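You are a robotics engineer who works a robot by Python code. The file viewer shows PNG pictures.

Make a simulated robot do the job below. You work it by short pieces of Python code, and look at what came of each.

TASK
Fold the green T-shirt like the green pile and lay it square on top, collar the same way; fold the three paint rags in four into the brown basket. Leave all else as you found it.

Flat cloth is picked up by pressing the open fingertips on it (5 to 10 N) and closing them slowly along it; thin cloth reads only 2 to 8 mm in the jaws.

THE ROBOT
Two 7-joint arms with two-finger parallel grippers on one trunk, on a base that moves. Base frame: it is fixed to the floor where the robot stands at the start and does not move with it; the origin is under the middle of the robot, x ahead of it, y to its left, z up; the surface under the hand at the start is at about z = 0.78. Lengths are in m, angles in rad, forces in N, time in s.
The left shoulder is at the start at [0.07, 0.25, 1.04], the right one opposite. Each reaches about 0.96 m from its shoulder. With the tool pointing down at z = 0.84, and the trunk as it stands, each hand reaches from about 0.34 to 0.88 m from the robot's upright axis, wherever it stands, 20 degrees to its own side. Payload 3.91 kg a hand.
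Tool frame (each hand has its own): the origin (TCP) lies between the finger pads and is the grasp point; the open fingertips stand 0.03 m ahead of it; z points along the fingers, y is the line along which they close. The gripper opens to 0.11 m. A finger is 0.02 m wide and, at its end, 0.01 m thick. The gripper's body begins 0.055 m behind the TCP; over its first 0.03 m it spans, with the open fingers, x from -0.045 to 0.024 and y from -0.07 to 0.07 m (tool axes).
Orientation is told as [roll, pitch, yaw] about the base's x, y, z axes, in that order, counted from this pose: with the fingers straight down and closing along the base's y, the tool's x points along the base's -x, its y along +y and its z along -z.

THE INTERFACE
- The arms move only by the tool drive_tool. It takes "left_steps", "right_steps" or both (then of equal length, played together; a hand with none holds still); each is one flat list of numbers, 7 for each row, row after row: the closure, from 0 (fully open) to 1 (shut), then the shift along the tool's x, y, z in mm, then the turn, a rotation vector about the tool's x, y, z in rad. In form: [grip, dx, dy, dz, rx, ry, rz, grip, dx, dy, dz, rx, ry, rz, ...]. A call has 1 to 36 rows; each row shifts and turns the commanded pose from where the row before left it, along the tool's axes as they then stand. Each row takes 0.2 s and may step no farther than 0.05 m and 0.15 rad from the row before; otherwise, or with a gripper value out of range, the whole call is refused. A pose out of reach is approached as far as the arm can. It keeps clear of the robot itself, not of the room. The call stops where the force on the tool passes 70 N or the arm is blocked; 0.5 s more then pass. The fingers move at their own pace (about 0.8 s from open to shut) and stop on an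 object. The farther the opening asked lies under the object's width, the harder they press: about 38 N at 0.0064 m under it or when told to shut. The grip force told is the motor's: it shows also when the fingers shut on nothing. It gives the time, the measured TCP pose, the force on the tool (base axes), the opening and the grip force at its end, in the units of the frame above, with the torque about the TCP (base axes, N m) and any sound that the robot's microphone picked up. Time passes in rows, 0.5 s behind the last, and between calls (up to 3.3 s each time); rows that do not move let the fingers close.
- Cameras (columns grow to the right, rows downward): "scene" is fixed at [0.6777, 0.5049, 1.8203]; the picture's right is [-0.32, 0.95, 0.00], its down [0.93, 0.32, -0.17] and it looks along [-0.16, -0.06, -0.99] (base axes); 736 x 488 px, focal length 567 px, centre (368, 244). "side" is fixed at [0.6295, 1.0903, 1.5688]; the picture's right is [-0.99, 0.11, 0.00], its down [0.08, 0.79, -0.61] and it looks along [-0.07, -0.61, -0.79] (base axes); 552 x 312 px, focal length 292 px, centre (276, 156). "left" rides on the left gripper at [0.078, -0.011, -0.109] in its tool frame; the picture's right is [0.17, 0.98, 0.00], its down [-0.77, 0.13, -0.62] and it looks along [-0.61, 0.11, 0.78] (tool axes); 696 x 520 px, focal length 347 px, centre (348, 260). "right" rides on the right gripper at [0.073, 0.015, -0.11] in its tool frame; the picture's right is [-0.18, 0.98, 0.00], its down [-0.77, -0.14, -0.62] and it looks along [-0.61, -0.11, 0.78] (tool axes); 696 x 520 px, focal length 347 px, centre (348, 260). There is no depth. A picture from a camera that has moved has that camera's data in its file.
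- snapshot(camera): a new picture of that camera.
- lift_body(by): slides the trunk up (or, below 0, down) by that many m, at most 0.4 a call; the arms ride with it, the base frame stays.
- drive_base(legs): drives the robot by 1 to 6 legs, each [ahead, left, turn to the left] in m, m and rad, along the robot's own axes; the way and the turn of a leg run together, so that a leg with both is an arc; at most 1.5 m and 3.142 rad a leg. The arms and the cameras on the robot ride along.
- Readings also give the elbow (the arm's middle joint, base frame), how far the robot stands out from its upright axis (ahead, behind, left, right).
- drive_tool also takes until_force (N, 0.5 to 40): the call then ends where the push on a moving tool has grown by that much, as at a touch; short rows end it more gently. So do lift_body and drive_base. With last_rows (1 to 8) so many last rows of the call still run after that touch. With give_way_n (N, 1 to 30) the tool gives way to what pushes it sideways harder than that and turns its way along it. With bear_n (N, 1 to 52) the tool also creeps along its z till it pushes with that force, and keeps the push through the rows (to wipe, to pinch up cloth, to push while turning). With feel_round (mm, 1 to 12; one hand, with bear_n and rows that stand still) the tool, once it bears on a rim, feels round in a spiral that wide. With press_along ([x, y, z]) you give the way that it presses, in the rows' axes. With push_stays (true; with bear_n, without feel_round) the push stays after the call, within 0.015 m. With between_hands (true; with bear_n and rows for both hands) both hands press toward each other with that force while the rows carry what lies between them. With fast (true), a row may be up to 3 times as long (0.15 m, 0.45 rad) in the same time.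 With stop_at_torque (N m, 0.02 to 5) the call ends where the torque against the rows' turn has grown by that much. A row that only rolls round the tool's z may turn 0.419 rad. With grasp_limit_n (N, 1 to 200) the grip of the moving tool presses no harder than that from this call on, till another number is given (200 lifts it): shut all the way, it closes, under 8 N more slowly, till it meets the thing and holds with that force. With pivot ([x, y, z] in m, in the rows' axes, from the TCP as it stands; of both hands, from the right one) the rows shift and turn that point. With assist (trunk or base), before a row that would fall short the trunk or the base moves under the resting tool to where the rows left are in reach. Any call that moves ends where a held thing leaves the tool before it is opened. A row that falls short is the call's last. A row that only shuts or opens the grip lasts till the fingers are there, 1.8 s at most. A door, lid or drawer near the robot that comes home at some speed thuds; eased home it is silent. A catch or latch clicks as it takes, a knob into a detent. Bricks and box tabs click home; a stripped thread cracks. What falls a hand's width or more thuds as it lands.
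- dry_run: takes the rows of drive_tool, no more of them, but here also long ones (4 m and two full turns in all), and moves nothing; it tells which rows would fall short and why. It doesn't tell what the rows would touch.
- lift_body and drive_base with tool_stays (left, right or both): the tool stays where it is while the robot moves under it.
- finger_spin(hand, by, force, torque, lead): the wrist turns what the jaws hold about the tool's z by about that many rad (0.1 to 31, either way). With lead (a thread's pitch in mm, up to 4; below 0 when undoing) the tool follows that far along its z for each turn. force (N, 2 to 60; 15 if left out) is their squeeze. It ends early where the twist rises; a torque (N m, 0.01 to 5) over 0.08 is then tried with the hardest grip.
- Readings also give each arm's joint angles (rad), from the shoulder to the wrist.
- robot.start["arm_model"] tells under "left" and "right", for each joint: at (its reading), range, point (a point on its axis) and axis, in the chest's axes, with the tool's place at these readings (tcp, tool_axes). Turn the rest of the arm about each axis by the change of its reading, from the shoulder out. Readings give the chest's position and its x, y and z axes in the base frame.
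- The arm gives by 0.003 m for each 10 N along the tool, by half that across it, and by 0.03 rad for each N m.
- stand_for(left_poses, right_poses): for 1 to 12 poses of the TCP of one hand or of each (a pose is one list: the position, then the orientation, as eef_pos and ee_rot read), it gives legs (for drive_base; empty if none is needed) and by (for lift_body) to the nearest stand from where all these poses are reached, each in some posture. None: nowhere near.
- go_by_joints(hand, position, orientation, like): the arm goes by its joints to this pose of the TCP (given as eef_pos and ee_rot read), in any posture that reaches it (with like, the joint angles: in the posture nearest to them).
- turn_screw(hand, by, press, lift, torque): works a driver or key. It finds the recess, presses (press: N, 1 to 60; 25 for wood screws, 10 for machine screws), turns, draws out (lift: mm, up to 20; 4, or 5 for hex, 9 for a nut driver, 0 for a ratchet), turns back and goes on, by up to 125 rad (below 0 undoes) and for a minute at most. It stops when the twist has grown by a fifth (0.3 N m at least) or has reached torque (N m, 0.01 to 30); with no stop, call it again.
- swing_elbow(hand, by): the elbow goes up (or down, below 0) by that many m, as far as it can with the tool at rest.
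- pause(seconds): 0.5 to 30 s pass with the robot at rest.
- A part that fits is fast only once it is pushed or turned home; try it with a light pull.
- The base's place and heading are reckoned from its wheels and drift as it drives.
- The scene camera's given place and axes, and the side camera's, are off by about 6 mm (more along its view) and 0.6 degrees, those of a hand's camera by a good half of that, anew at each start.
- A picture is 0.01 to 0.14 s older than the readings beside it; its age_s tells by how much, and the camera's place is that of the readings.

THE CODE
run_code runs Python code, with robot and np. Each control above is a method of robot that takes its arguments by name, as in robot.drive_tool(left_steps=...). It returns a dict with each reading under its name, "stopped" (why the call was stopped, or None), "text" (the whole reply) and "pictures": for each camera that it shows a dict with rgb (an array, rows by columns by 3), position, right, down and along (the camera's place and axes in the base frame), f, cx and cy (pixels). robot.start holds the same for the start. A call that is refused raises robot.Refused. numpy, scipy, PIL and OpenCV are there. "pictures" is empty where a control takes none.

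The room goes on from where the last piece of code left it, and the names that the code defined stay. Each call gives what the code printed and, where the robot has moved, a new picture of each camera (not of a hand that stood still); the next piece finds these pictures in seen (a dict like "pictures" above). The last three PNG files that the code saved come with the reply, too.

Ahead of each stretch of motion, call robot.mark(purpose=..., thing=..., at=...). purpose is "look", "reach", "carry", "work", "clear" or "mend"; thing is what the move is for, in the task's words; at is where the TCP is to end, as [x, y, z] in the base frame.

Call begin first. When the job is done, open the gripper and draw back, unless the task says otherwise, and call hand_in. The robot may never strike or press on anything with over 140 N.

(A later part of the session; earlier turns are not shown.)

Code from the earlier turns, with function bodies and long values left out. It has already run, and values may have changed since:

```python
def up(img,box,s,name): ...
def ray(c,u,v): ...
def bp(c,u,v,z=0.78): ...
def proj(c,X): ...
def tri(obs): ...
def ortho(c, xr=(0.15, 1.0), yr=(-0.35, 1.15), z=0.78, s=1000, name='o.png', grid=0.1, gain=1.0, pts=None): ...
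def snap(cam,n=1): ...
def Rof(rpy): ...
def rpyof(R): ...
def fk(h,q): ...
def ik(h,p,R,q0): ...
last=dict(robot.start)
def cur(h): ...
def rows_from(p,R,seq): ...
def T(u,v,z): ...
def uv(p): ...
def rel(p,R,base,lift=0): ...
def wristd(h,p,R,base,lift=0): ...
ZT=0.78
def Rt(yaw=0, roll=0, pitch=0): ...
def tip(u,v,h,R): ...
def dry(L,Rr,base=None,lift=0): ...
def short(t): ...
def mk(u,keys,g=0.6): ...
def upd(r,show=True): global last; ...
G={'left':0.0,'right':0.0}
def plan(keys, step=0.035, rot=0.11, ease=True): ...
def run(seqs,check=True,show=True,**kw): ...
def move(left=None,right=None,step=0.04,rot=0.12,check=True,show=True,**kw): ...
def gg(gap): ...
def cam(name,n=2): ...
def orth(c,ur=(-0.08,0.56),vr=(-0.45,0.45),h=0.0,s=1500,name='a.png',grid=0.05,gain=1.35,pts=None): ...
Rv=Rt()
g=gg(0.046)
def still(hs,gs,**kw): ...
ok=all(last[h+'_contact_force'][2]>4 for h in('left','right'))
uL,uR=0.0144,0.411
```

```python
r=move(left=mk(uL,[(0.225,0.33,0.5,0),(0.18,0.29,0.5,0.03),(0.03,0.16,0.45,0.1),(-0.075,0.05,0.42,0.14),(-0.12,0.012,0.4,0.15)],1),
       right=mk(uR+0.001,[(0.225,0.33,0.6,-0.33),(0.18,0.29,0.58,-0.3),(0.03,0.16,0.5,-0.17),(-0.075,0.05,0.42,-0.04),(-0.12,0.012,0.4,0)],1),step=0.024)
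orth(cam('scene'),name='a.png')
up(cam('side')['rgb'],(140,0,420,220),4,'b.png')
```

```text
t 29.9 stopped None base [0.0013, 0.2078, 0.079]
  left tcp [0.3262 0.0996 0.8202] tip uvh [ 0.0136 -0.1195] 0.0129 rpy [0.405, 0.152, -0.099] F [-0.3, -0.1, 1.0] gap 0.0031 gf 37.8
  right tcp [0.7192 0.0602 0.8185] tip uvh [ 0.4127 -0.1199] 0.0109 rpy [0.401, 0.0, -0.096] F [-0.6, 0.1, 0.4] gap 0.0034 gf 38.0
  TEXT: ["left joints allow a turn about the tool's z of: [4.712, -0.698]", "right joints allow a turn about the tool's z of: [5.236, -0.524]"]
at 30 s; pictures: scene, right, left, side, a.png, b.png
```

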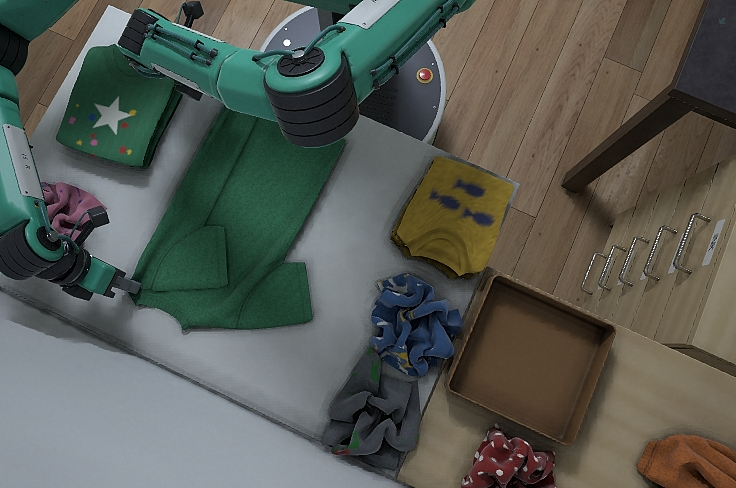

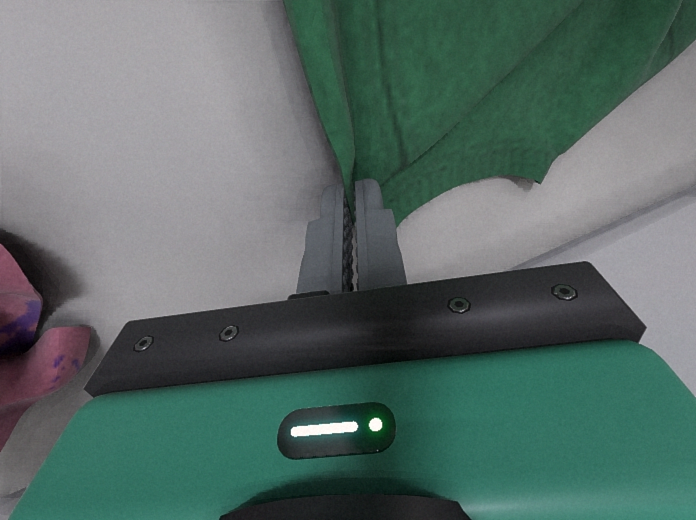

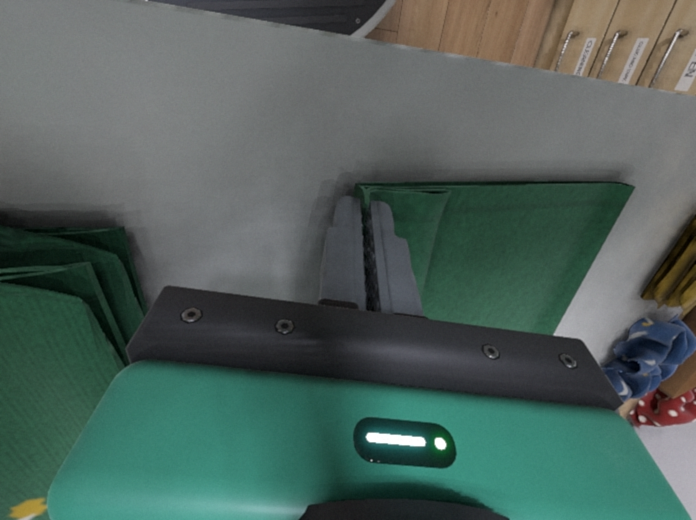

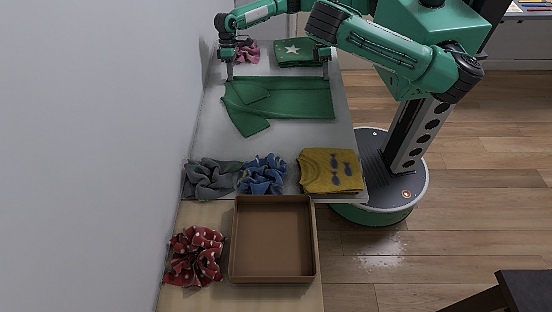

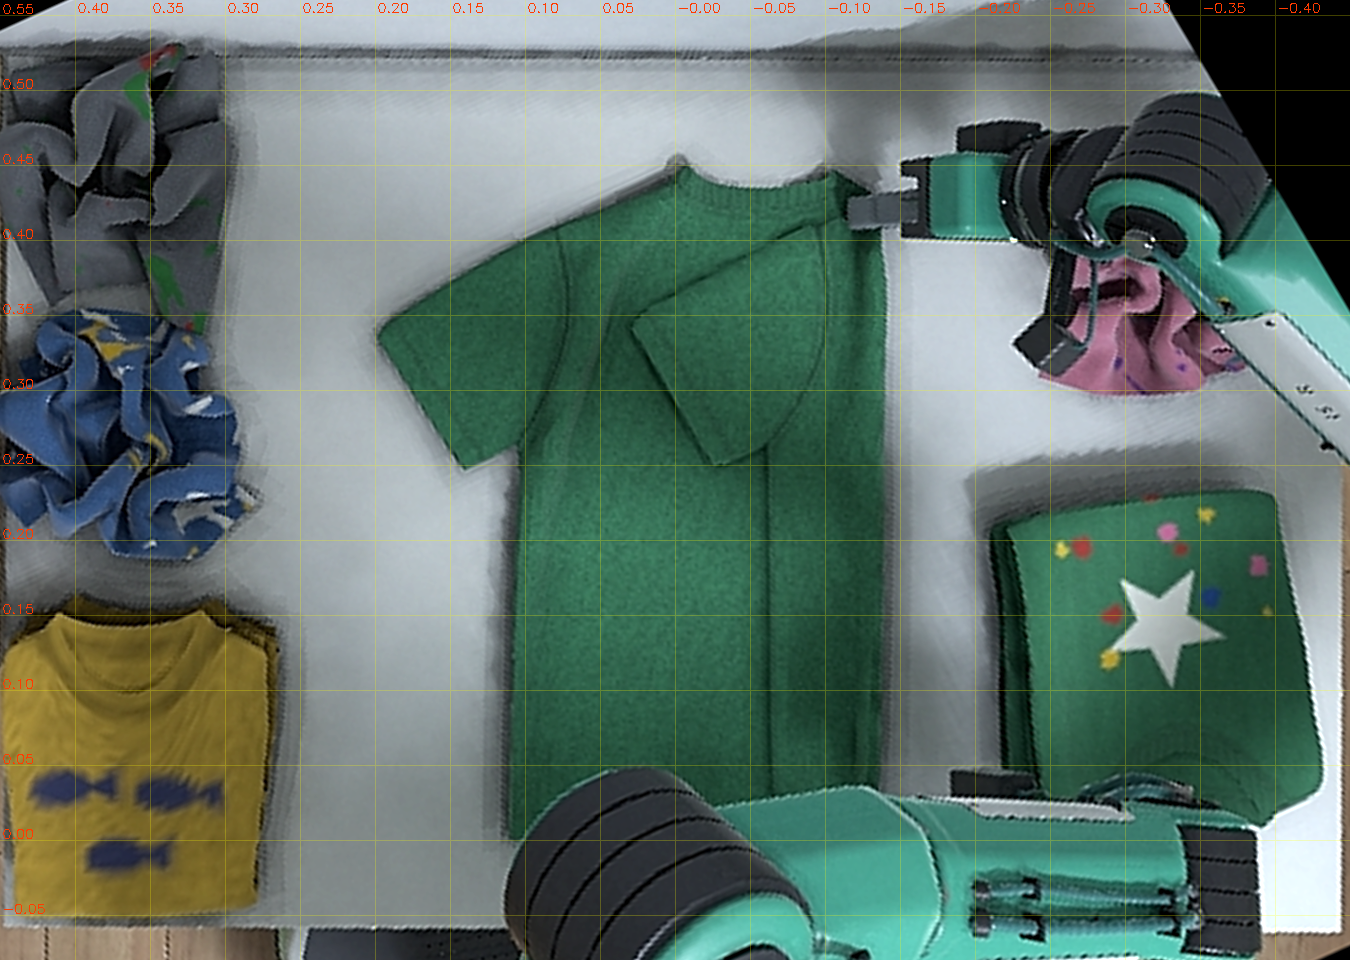

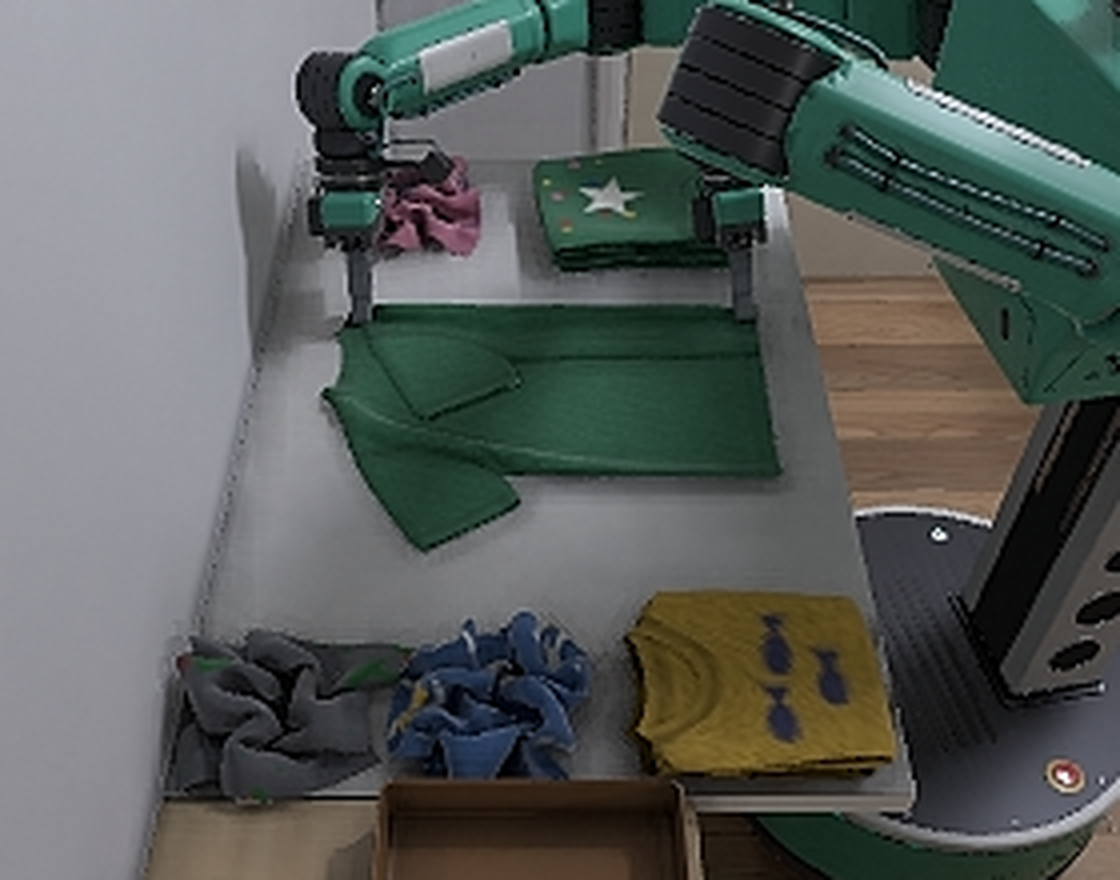

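```python
robot.mark(purpose='clear',thing='green T-shirt',at=list(tip(uR,-0.13,0.05,Rt(roll=0.35))))
g=gg(0.022)
sq={}
for h in('left','right'):
    p,R=cur(h); sq[h]=[(p+np.array([0,0,0.001]),R,gg(0.012)),(p+np.array([0,0,0.003]),R,g),(p+np.array([0,0,0.004]),R,g),(p-R[:,2]*0.012+np.array([0,0,0.004]),R,g),(p-R[:,2]*0.035+np.array([0,0,0.006]),R,g)]
run(sq)
g=gg(0.036)
robot.mark(purpose='reach',thing='green T-shirt',at=list(tip(0.315,0.155,0.0,Rv)))
r=move(left=mk(0.015,[(-0.1,0.08,0.25,0.1),(0.085,0.06,0,0)],g),right=mk(0.39,[(-0.1,0.08,0.25,0)],g)+mk(0.315,[(0.155,0.06,0,0)],g))
orth(cam('scene'),name='a.png')
orth(cam('left'),name='b.png',ur=(-0.08,0.2),vr=(-0.2,0.25),s=2500,grid=0.025,gain=1.1)
orth(cam('right'),name='c.png',ur=(0.18,0.5),vr=(-0.1,0.3),s=2500,grid=0.025)
```

```text
t 31.4 stopped None base [0.0013, 0.2078, 0.079]
  left tcp [0.3291 0.086  0.8575] tip uvh [ 0.0178 -0.1328] 0.0502 rpy [0.402, 0.152, -0.099] F [-0.3, 0.3, -0.3] gap 0.0223 gf 0.1
  right tcp [0.7179 0.0462 0.8572] tip uvh [ 0.4128 -0.1339] 0.0496 rpy [0.403, 0.0, -0.096] F [-0.3, 0.5, -0.4] gap 0.022 gf 0.0
  TEXT: ["left joints allow a turn about the tool's z of: [4.712, -0.524]", "right joints allow a turn about the tool's z of: [5.236, -0.524]"]
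t 34.7 stopped None base [0.0013, 0.2078, 0.079]
  left tcp [0.345  0.314  0.8689] tip uvh [0.0152 0.0839] 0.0589 rpy [0.0, 0.003, -0.101] F [-0.4, -0.1, -0.2] gap 0.0363 gf 0.0
  right tcp [0.6515 0.3549 0.8695] tip uvh [0.3162 0.1549] 0.0595 rpy [-0.002, 0.0, -0.103] F [-0.6, -0.3, -0.2] gap 0.036 gf 0.1
  TEXT: ["left joints allow a turn about the tool's z of: [4.538, -2.094]", "right joints allow a turn about the tool's z of: [4.887, -1.047]"]
at 35 s; pictures: scene, right, left, side, a.png, b.png, c.png
```

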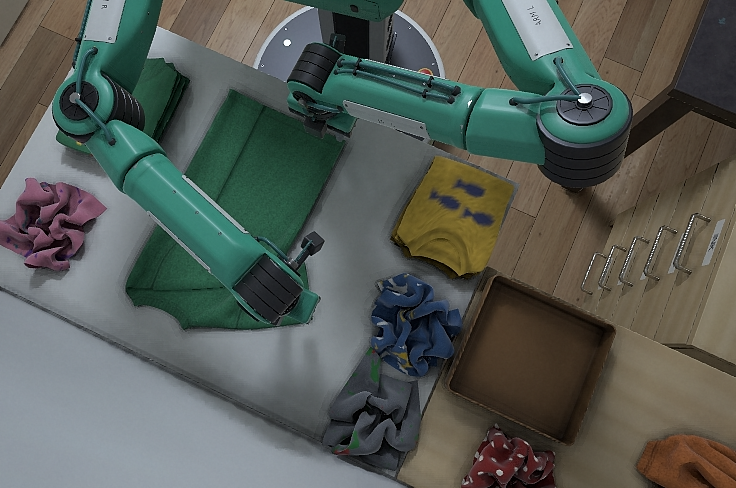

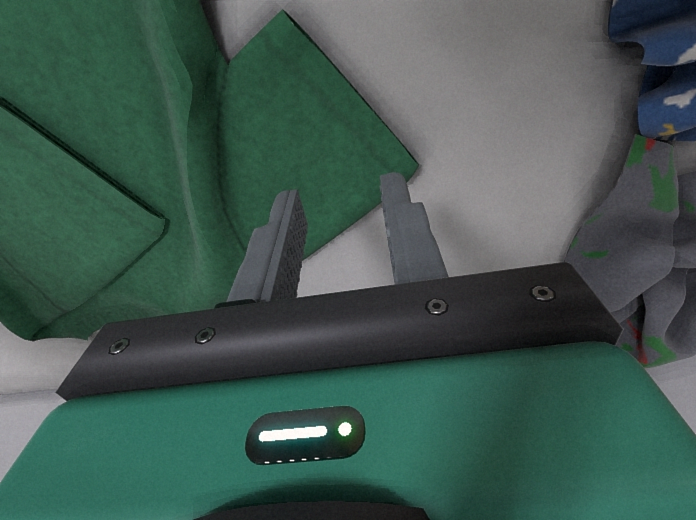

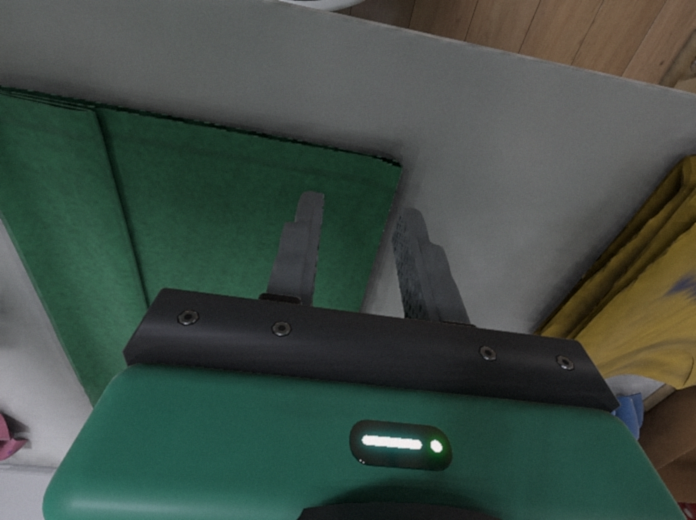

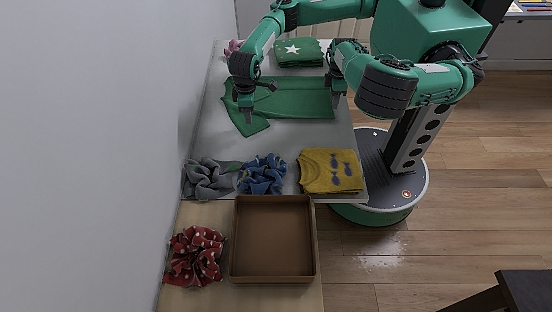

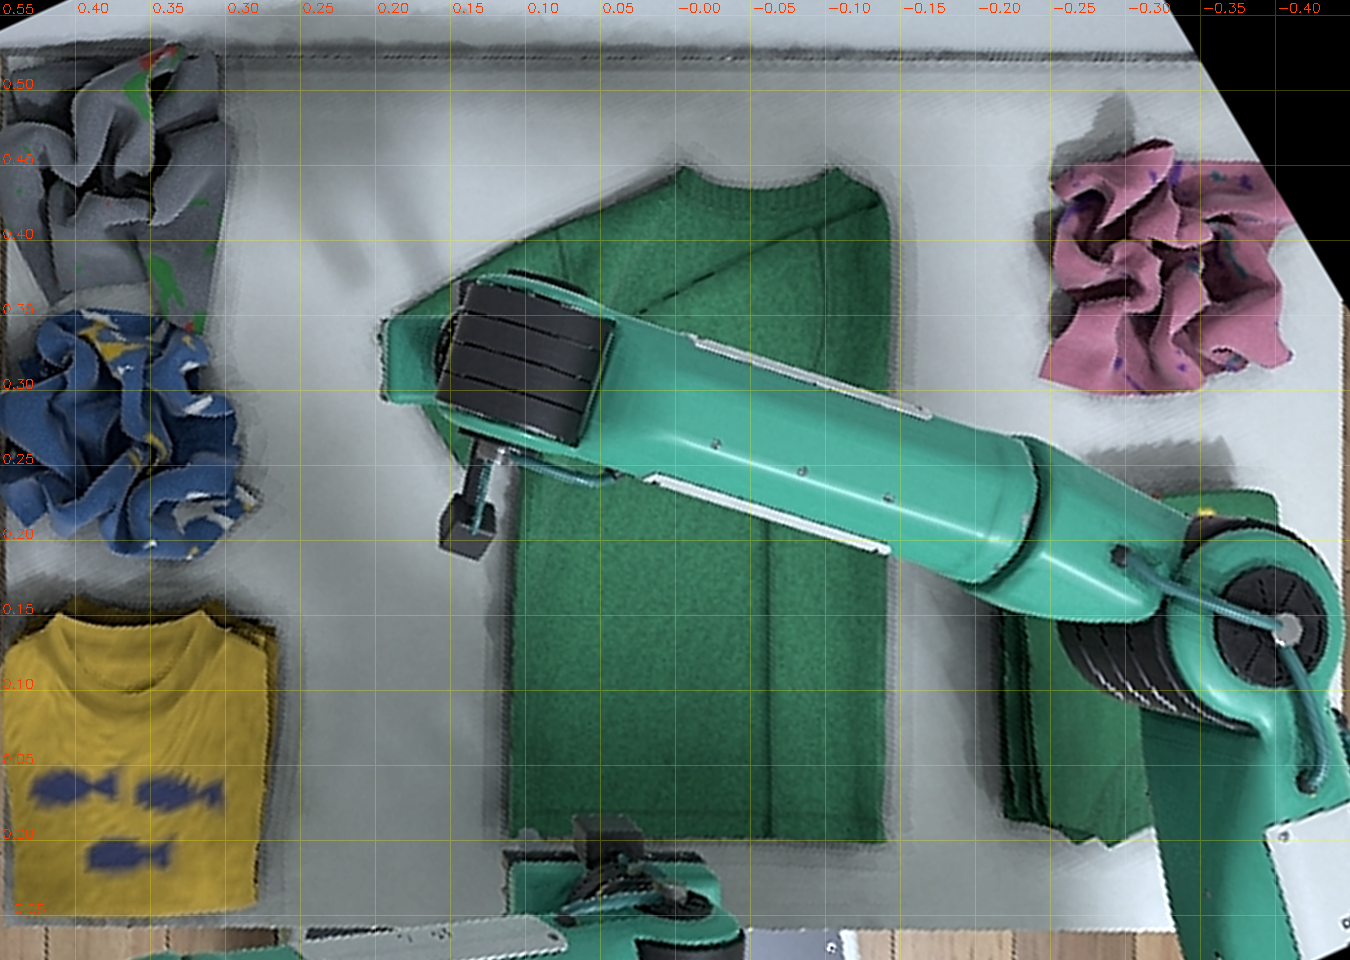

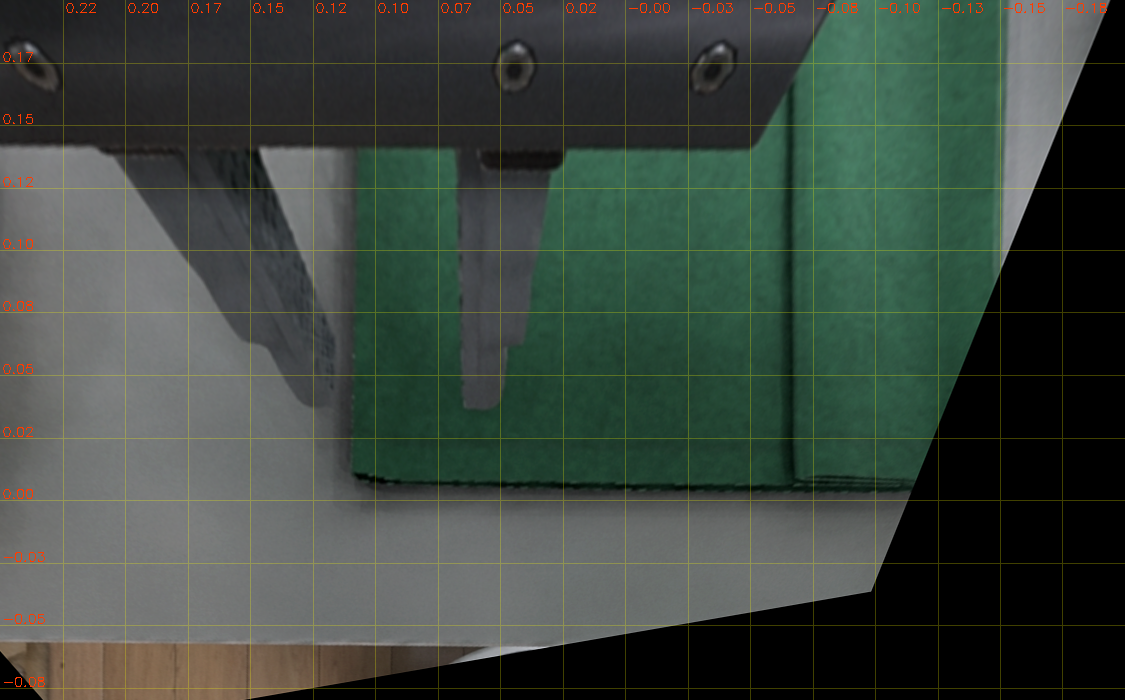

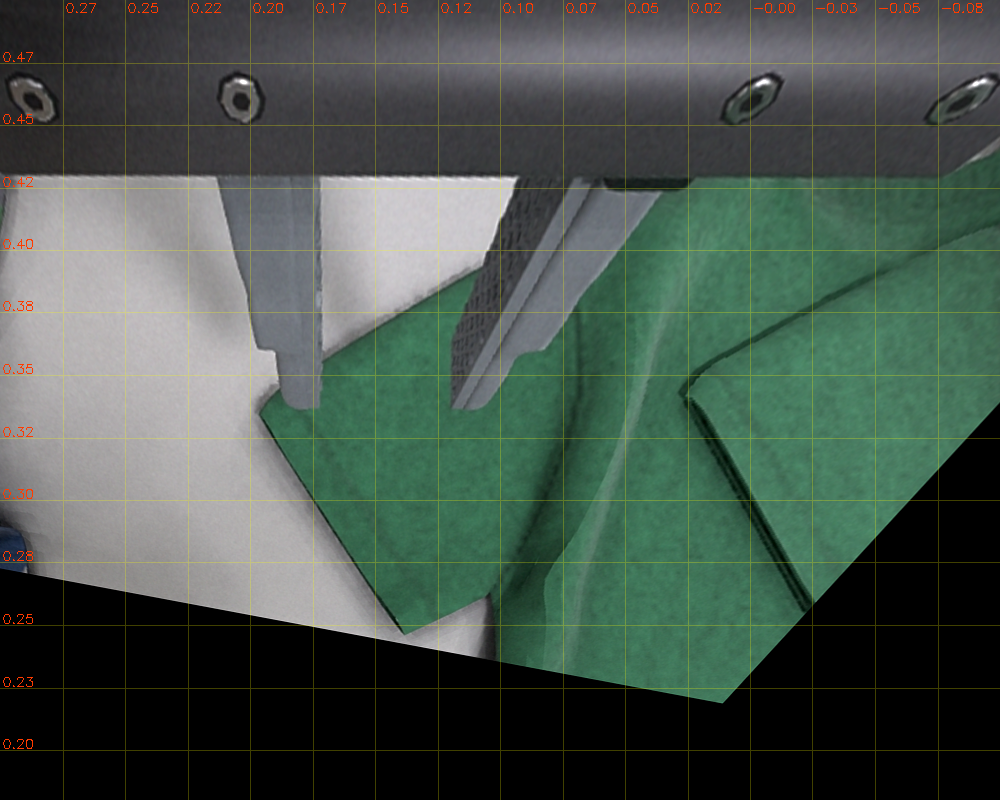

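```python
def pinch(hs,shift=None,bear=7,n0=4,n=7):
    # hs: hands. shift: {hand: mm along the tool's y over the closing}
    shift=shift or {}
    r=robot.drive_tool(**{h+'_steps':[G[h],0,0,0,0,0,0]*n0 for h in hs},bear_n=bear); upd(r,False)
    k=0
    while not all(-(np.array(last[h+'_contact_force'])@cur(h)[1][:,2])>bear*0.55 for h in hs) and k<3:
        r=robot.drive_tool(**{h+'_steps':[G[h],0,0,0,0,0,0]*3 for h in hs},bear_n=bear); upd(r,False); k+=1
    print('pressed',k,[(h,last[h+'_contact_force'],round(cur(h)[0][2]+cur(h)[1][2,2]*0.03-ZT,4)) for h in hs])
    kw={}
    for h in hs:
        rows=[]
        for x in np.linspace(G[h],1,n+1)[1:]: rows+=[float(x),0,shift.get(h,0)/n,0,0,0,0]
        kw[h+'_steps']=rows+[1,0,0,0,0,0,0]
    r=robot.drive_tool(**kw,bear_n=bear)
    for h in hs: G[h]=1.0
    return upd(r)
robot.mark(purpose='reach',thing='green T-shirt',at=list(tip(0.315,0.155,0.003,Rv)))
move(left=mk(0.017,[(0.09,0.007,0,0)],gg(0.03)),right=mk(0.315,[(0.155,0.007,0,0)],gg(0.034)),step=0.025,show=False)
r=pinch(['left','right'],{'left':-13,'right':-15})
```

```text
pressed 0 [('left', [0.3, 0.1, 8.1], np.float64(0.0029)), ('right', [-0.6, 0.2, 6.6], np.float64(0.0039))]
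t 39.0 stopped None base [0.0013, 0.2078, 0.079]
  left tcp [0.346  0.3072 0.8132] tip uvh [0.017  0.0772] 0.0032 rpy [-0.003, -0.002, -0.1] F [-0.1, 0.7, 4.6] gap 0.0022 gf 15.0
  right tcp [0.6486 0.3414 0.814 ] tip uvh [0.3147 0.1413] 0.004 rpy [0.002, -0.002, -0.094] F [-0.5, 1.4, 6.5] gap 0.0025 gf 10.8
  TEXT: ["left joints allow a turn about the tool's z of: [4.538, -1.222]", "right joints allow a turn about the tool's z of: [4.887, -1.047]"]
at 39 s; pictures: scene, right, left, side
```

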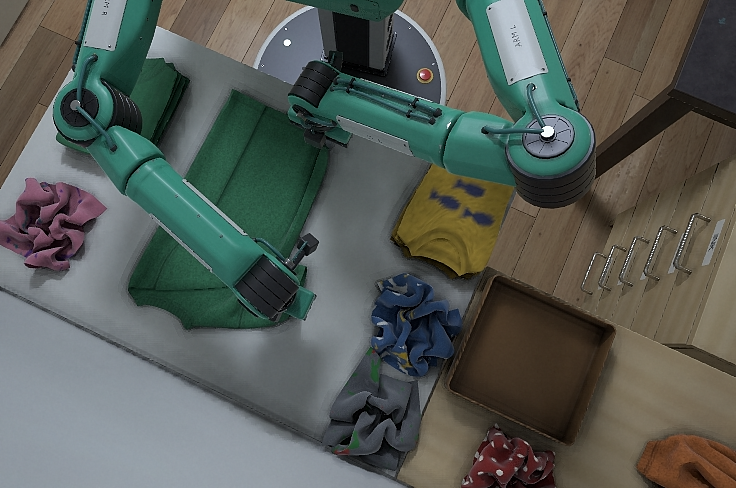

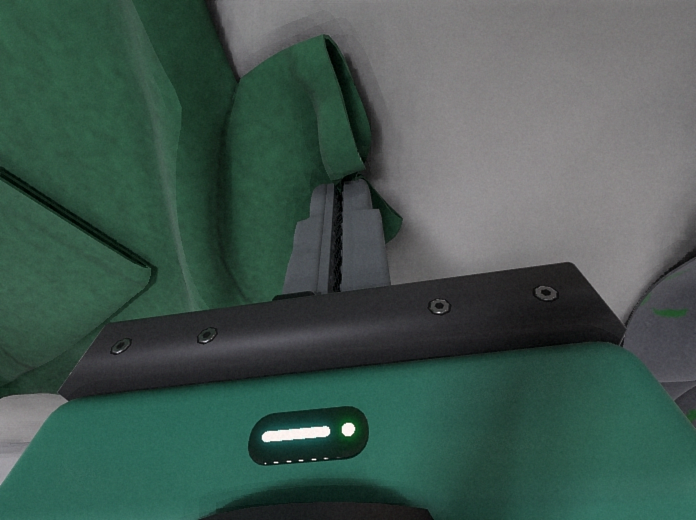

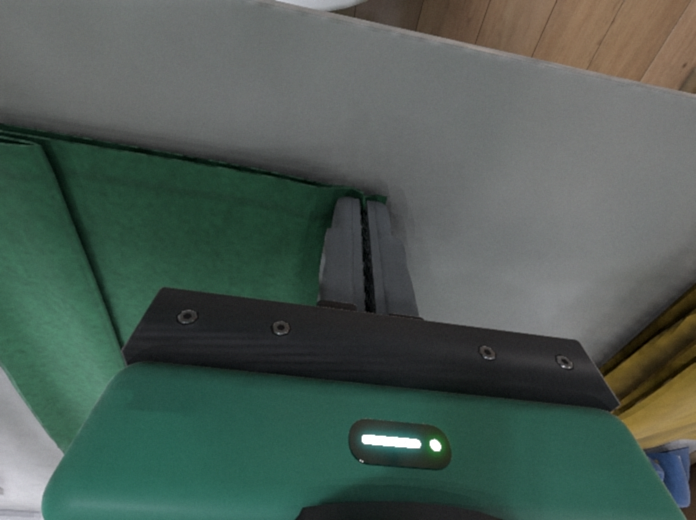

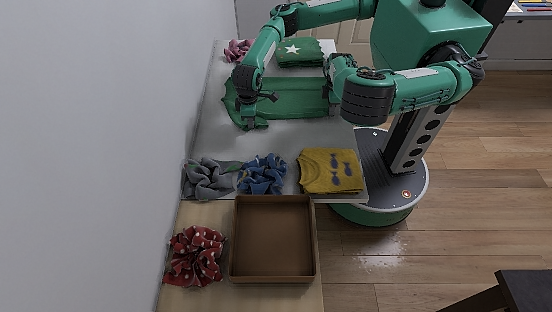

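```python
robot.mark(purpose='work',thing='green T-shirt',at=list(tip(0.315,-0.062,0.016,Rt(roll=0.5))))
r=move(left=mk(0.017,[(0.075,0.014,0,0),(0.064,0.028,0.08,0),(0.043,0.038,0.22,0)],1),
       right=mk(0.315,[(0.135,0.022,0,0),(0.10,0.065,0.08,0),(0.045,0.10,0.22,0)],1),step=0.02)
up(cam('side')['rgb'],(180,40,380,170),6,'b.png')
```

```text
t 41.8 stopped None base [0.0013, 0.2078, 0.079]
  left tcp [0.3425 0.2663 0.8446] tip uvh [0.0174 0.0428] 0.0353 rpy [0.222, 0.003, -0.096] F [-0.1, 0.1, -0.1] gap 0.0019 gf 15.2
  right tcp [0.6384 0.2389 0.906 ] tip uvh [0.3146 0.0447] 0.0967 rpy [0.22, 0.002, -0.101] F [-0.2, 0.4, -0.2] gap 0.0025 gf 10.4
  TEXT: ["left joints allow a turn about the tool's z of: [4.712, -1.745]", "right joints allow a turn about the tool's z of: [4.887, -1.047]"]
at 42 s; pictures: scene, right, left, side, b.png
```

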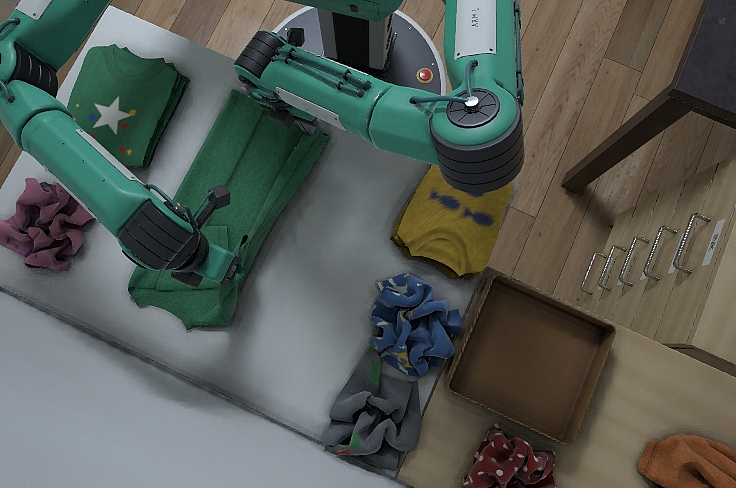

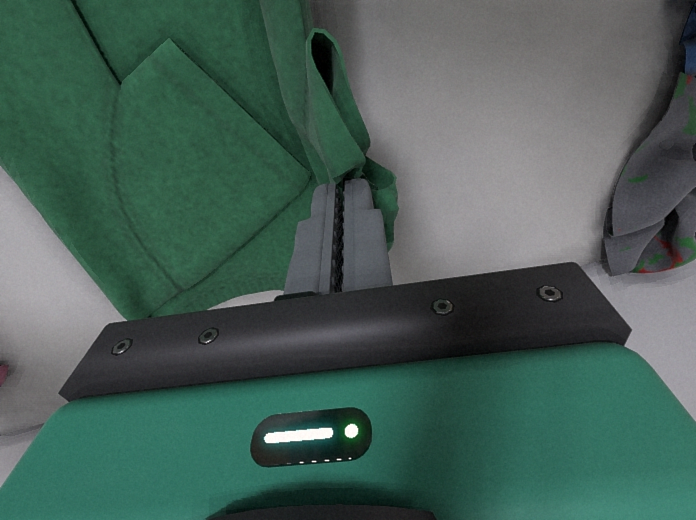

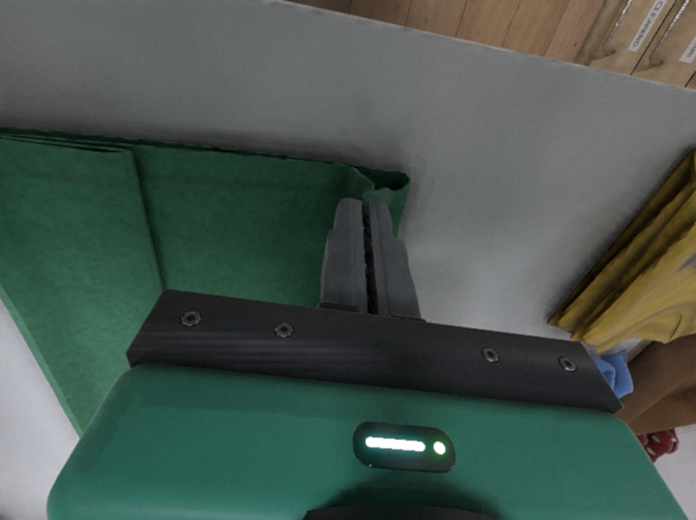

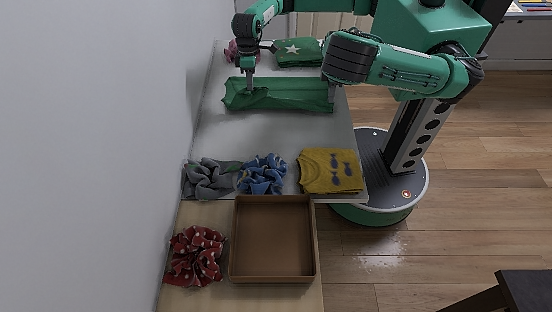

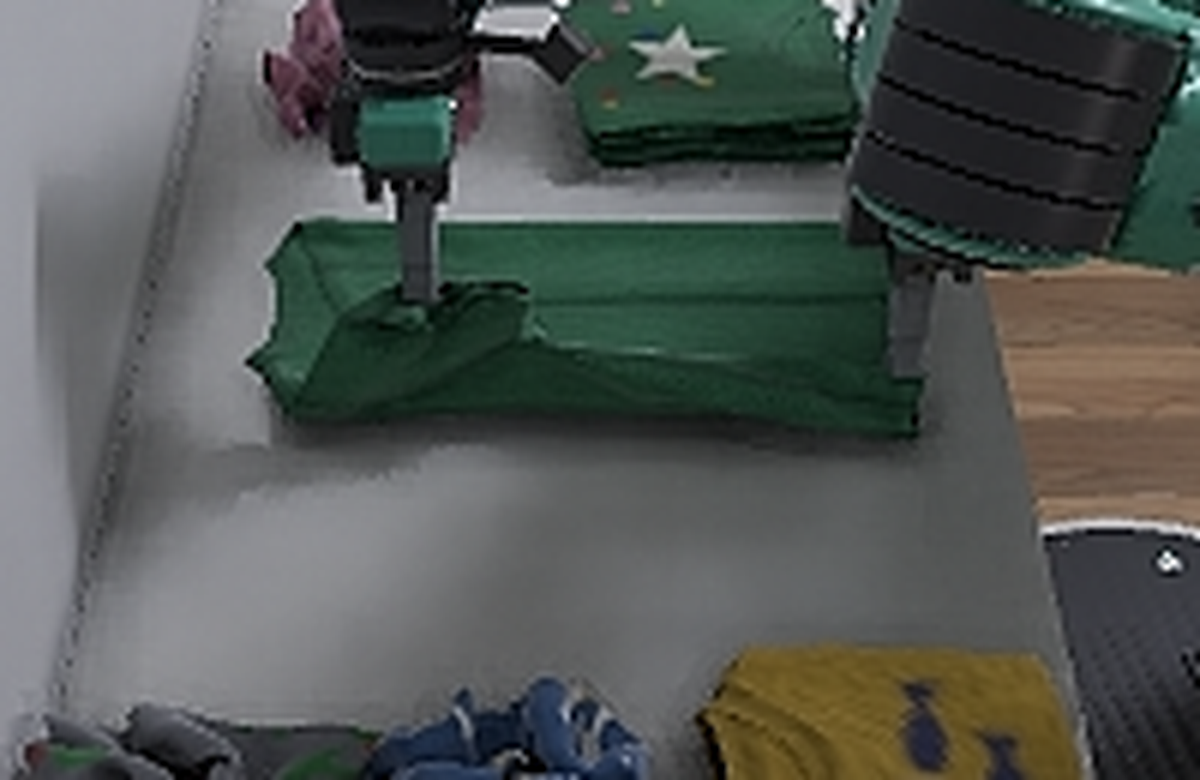

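```python
up(np.clip(cam('left',4)['rgb']*1.6,0,255),(280,130,460,260),6,'a.png')
orth(cam('scene'),name='b.png',ur=(-0.05,0.5),vr=(-0.2,0.2),s=2000,grid=0.025)
```

```text
at 42 s; pictures: a.png, b.png
```

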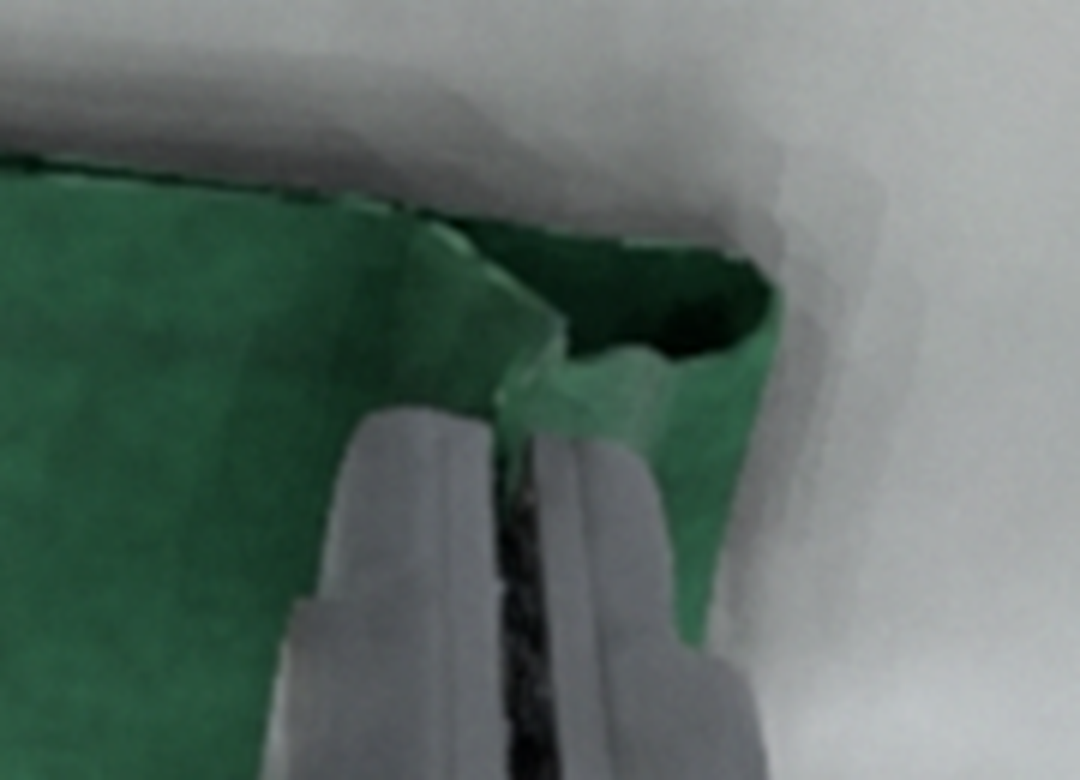

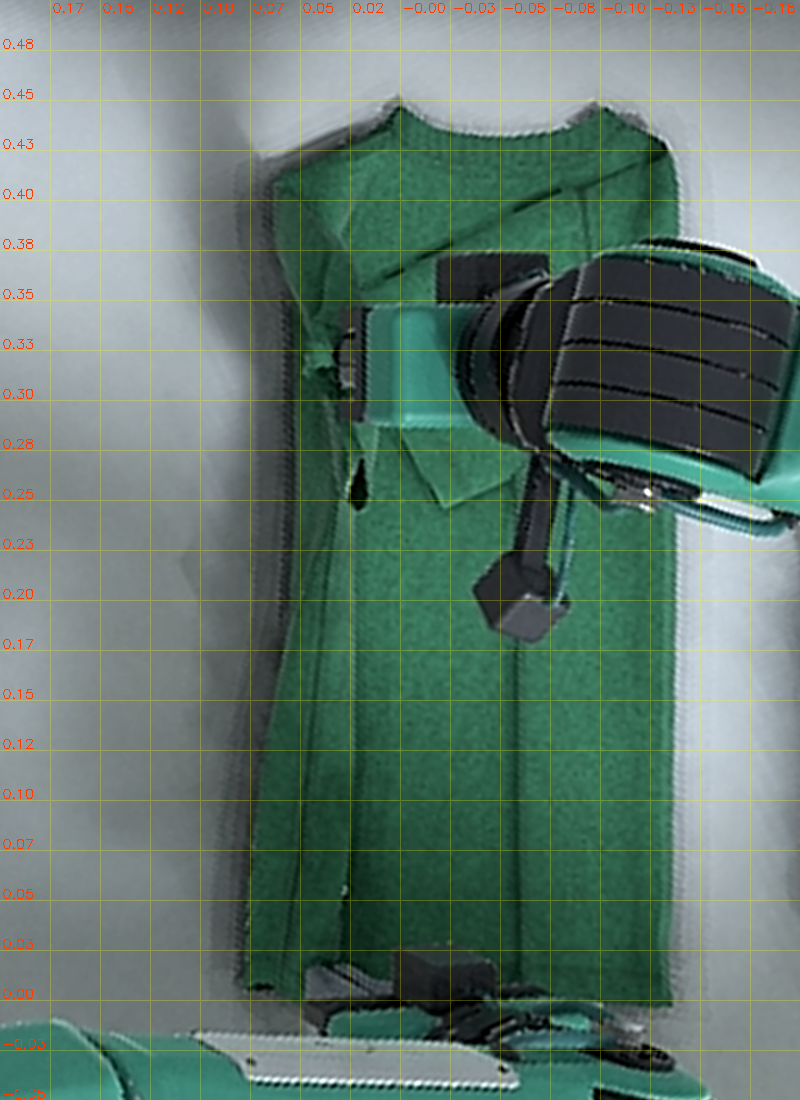

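```python
r=move(left=mk(0.017,[(0.012,0.036,0.38,0.03),(-0.02,0.016,0.5,0.05)],1),
       right=mk(0.315,[(-0.02,0.068,0.38,0),(-0.066,0.022,0.5,0)],1),step=0.02)
up(cam('side')['rgb'],(180,40,380,170),6,'a.png')
orth(cam('scene'),name='b.png',ur=(-0.05,0.5),vr=(-0.2,0.2),s=2000,grid=0.025)
```

```text
t 44.7 stopped None base [0.0013, 0.2078, 0.079]
  left tcp [0.3354 0.196  0.8222] tip uvh [ 0.0162 -0.02  ] 0.0159 rpy [0.503, 0.047, -0.099] F [-0.1, -0.1, -0.2] gap 0.0019 gf 14.6
  right tcp [0.6266 0.1209 0.8279] tip uvh [ 0.3146 -0.0661] 0.0215 rpy [0.497, 0.002, -0.101] F [-0.4, 0.7, -0.7] gap 0.0025 gf 11.3
  TEXT: ["left joints allow a turn about the tool's z of: [4.887, -1.396]", "right joints allow a turn about the tool's z of: [5.061, -0.873]"]
at 45 s; pictures: scene, right, left, side, a.png, b.png
```

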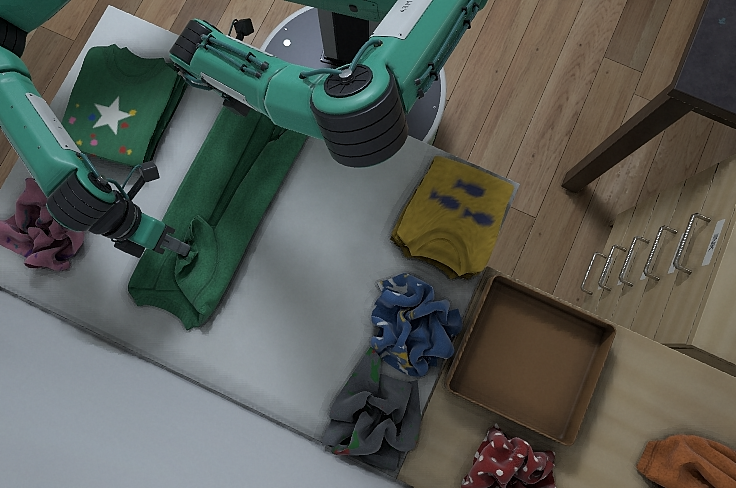

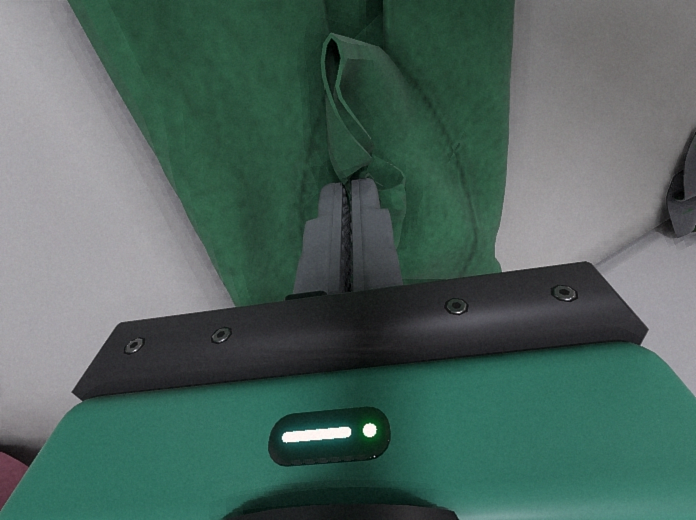

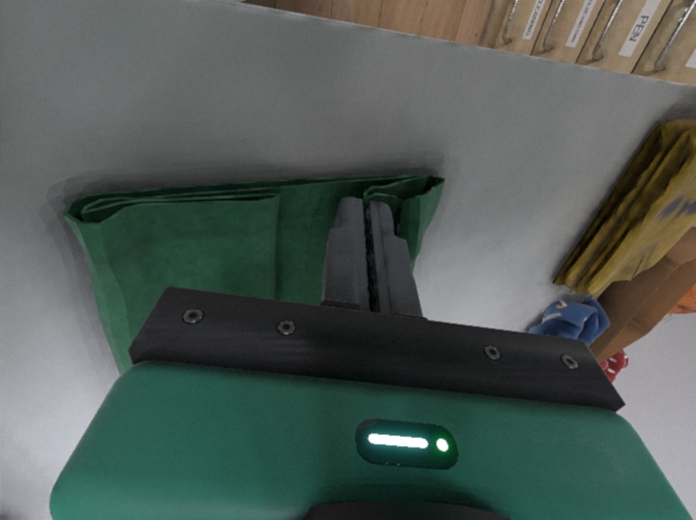

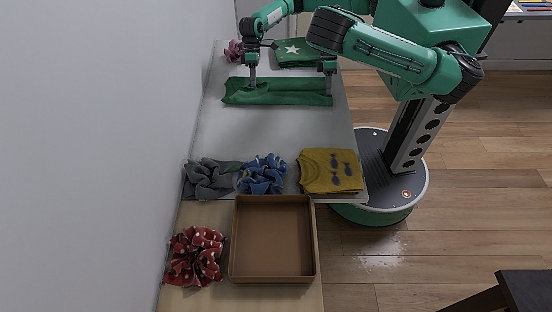

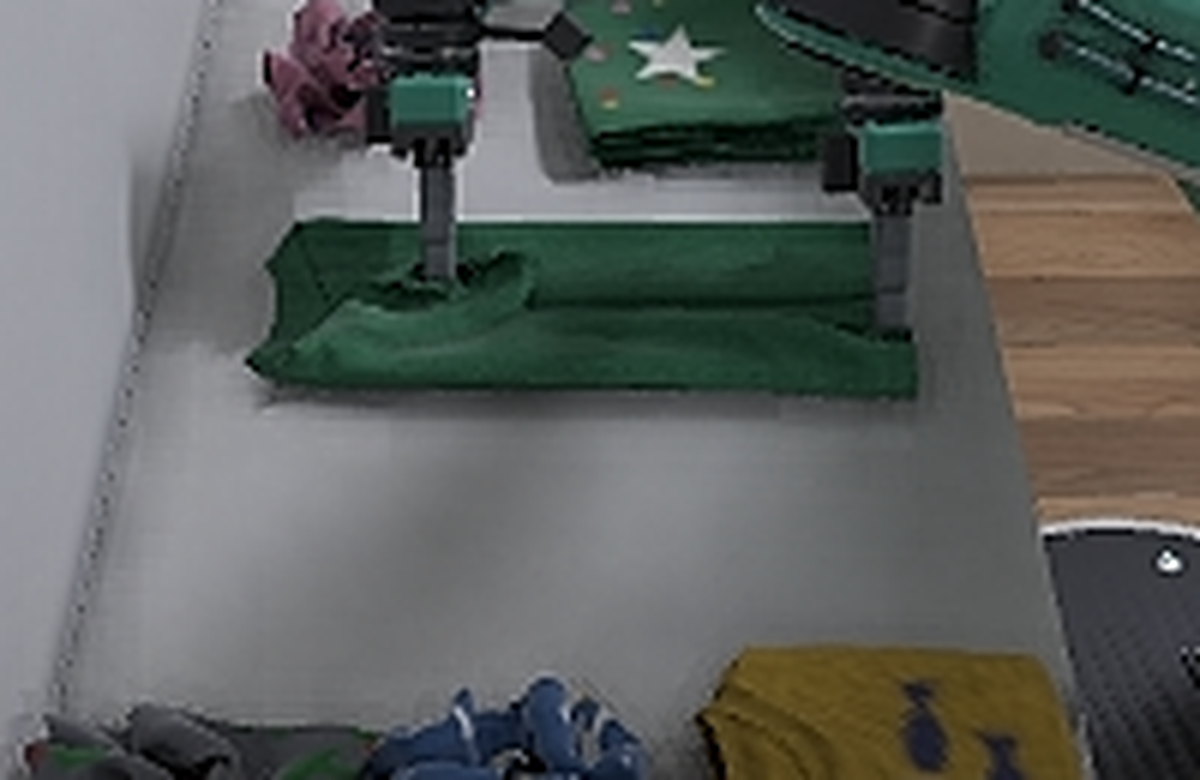

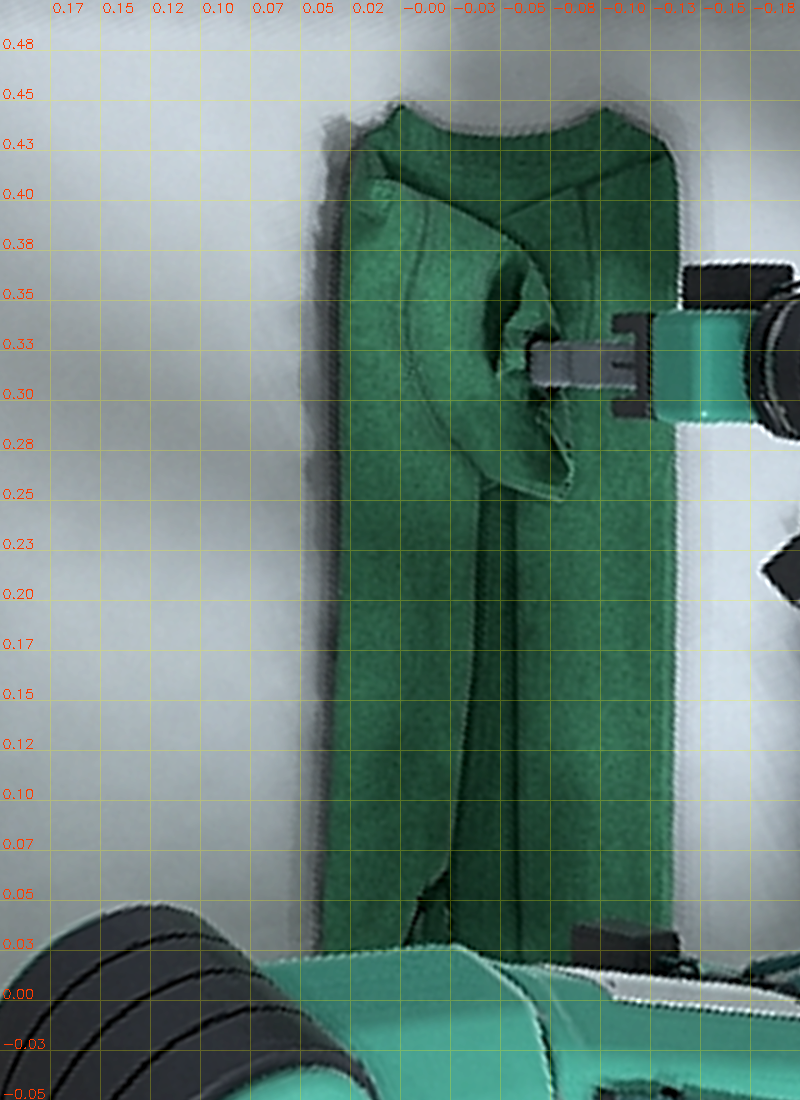

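```python
move(left=mk(0.0165,[(-0.016,0.013,0.55,0.05)],1),right=mk(0.315,[(-0.052,0.017,0.6,0)],1),step=0.008,show=False)
robot.mark(purpose='clear',thing='green T-shirt',at=list(tip(0.315,-0.075,0.06,Rt(roll=0.5))))
def release(hs,gap=0.022,back=0.04,up=0.004,extra=np.zeros(3),**kw):
    g=gg(gap); sq={}
    for h in hs:
        p,R=cur(h); z=np.array([0,0,up])
        sq[h]=[(p+z*0.3,R,gg(gap*0.55)),(p+z*0.8,R,g),(p+z,R,g),(p-R[:,2]*back*0.35+z+extra*0.35,R,g),(p-R[:,2]*back+z+extra,R,g)]
    return run(sq,**kw)
r=release(['left','right'],back=0.05)
up(cam('side')['rgb'],(180,40,380,170),6,'a.png')
orth(cam('scene'),name='b.png',ur=(-0.05,0.5),vr=(-0.2,0.2),s=2000,grid=0.025)
```

```text
t 47.2 stopped None base [0.0013, 0.2078, 0.079]
  left tcp [0.3367 0.1719 0.8652] tip uvh [ 0.0196 -0.0427] 0.0596 rpy [0.546, 0.054, -0.096] F [-0.2, 0.5, -0.5] gap 0.022 gf 0.0
  right tcp [0.6259 0.104  0.8671] tip uvh [ 0.3155 -0.0803] 0.0623 rpy [0.6, 0.0, -0.098] F [-0.1, 0.4, 0.0] gap 0.0223 gf 0.1
  TEXT: ["left joints allow a turn about the tool's z of: [4.887, -1.396]", "right joints allow a turn about the tool's z of: [5.061, -0.873]"]
at 47 s; pictures: scene, right, left, side, a.png, b.png
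```

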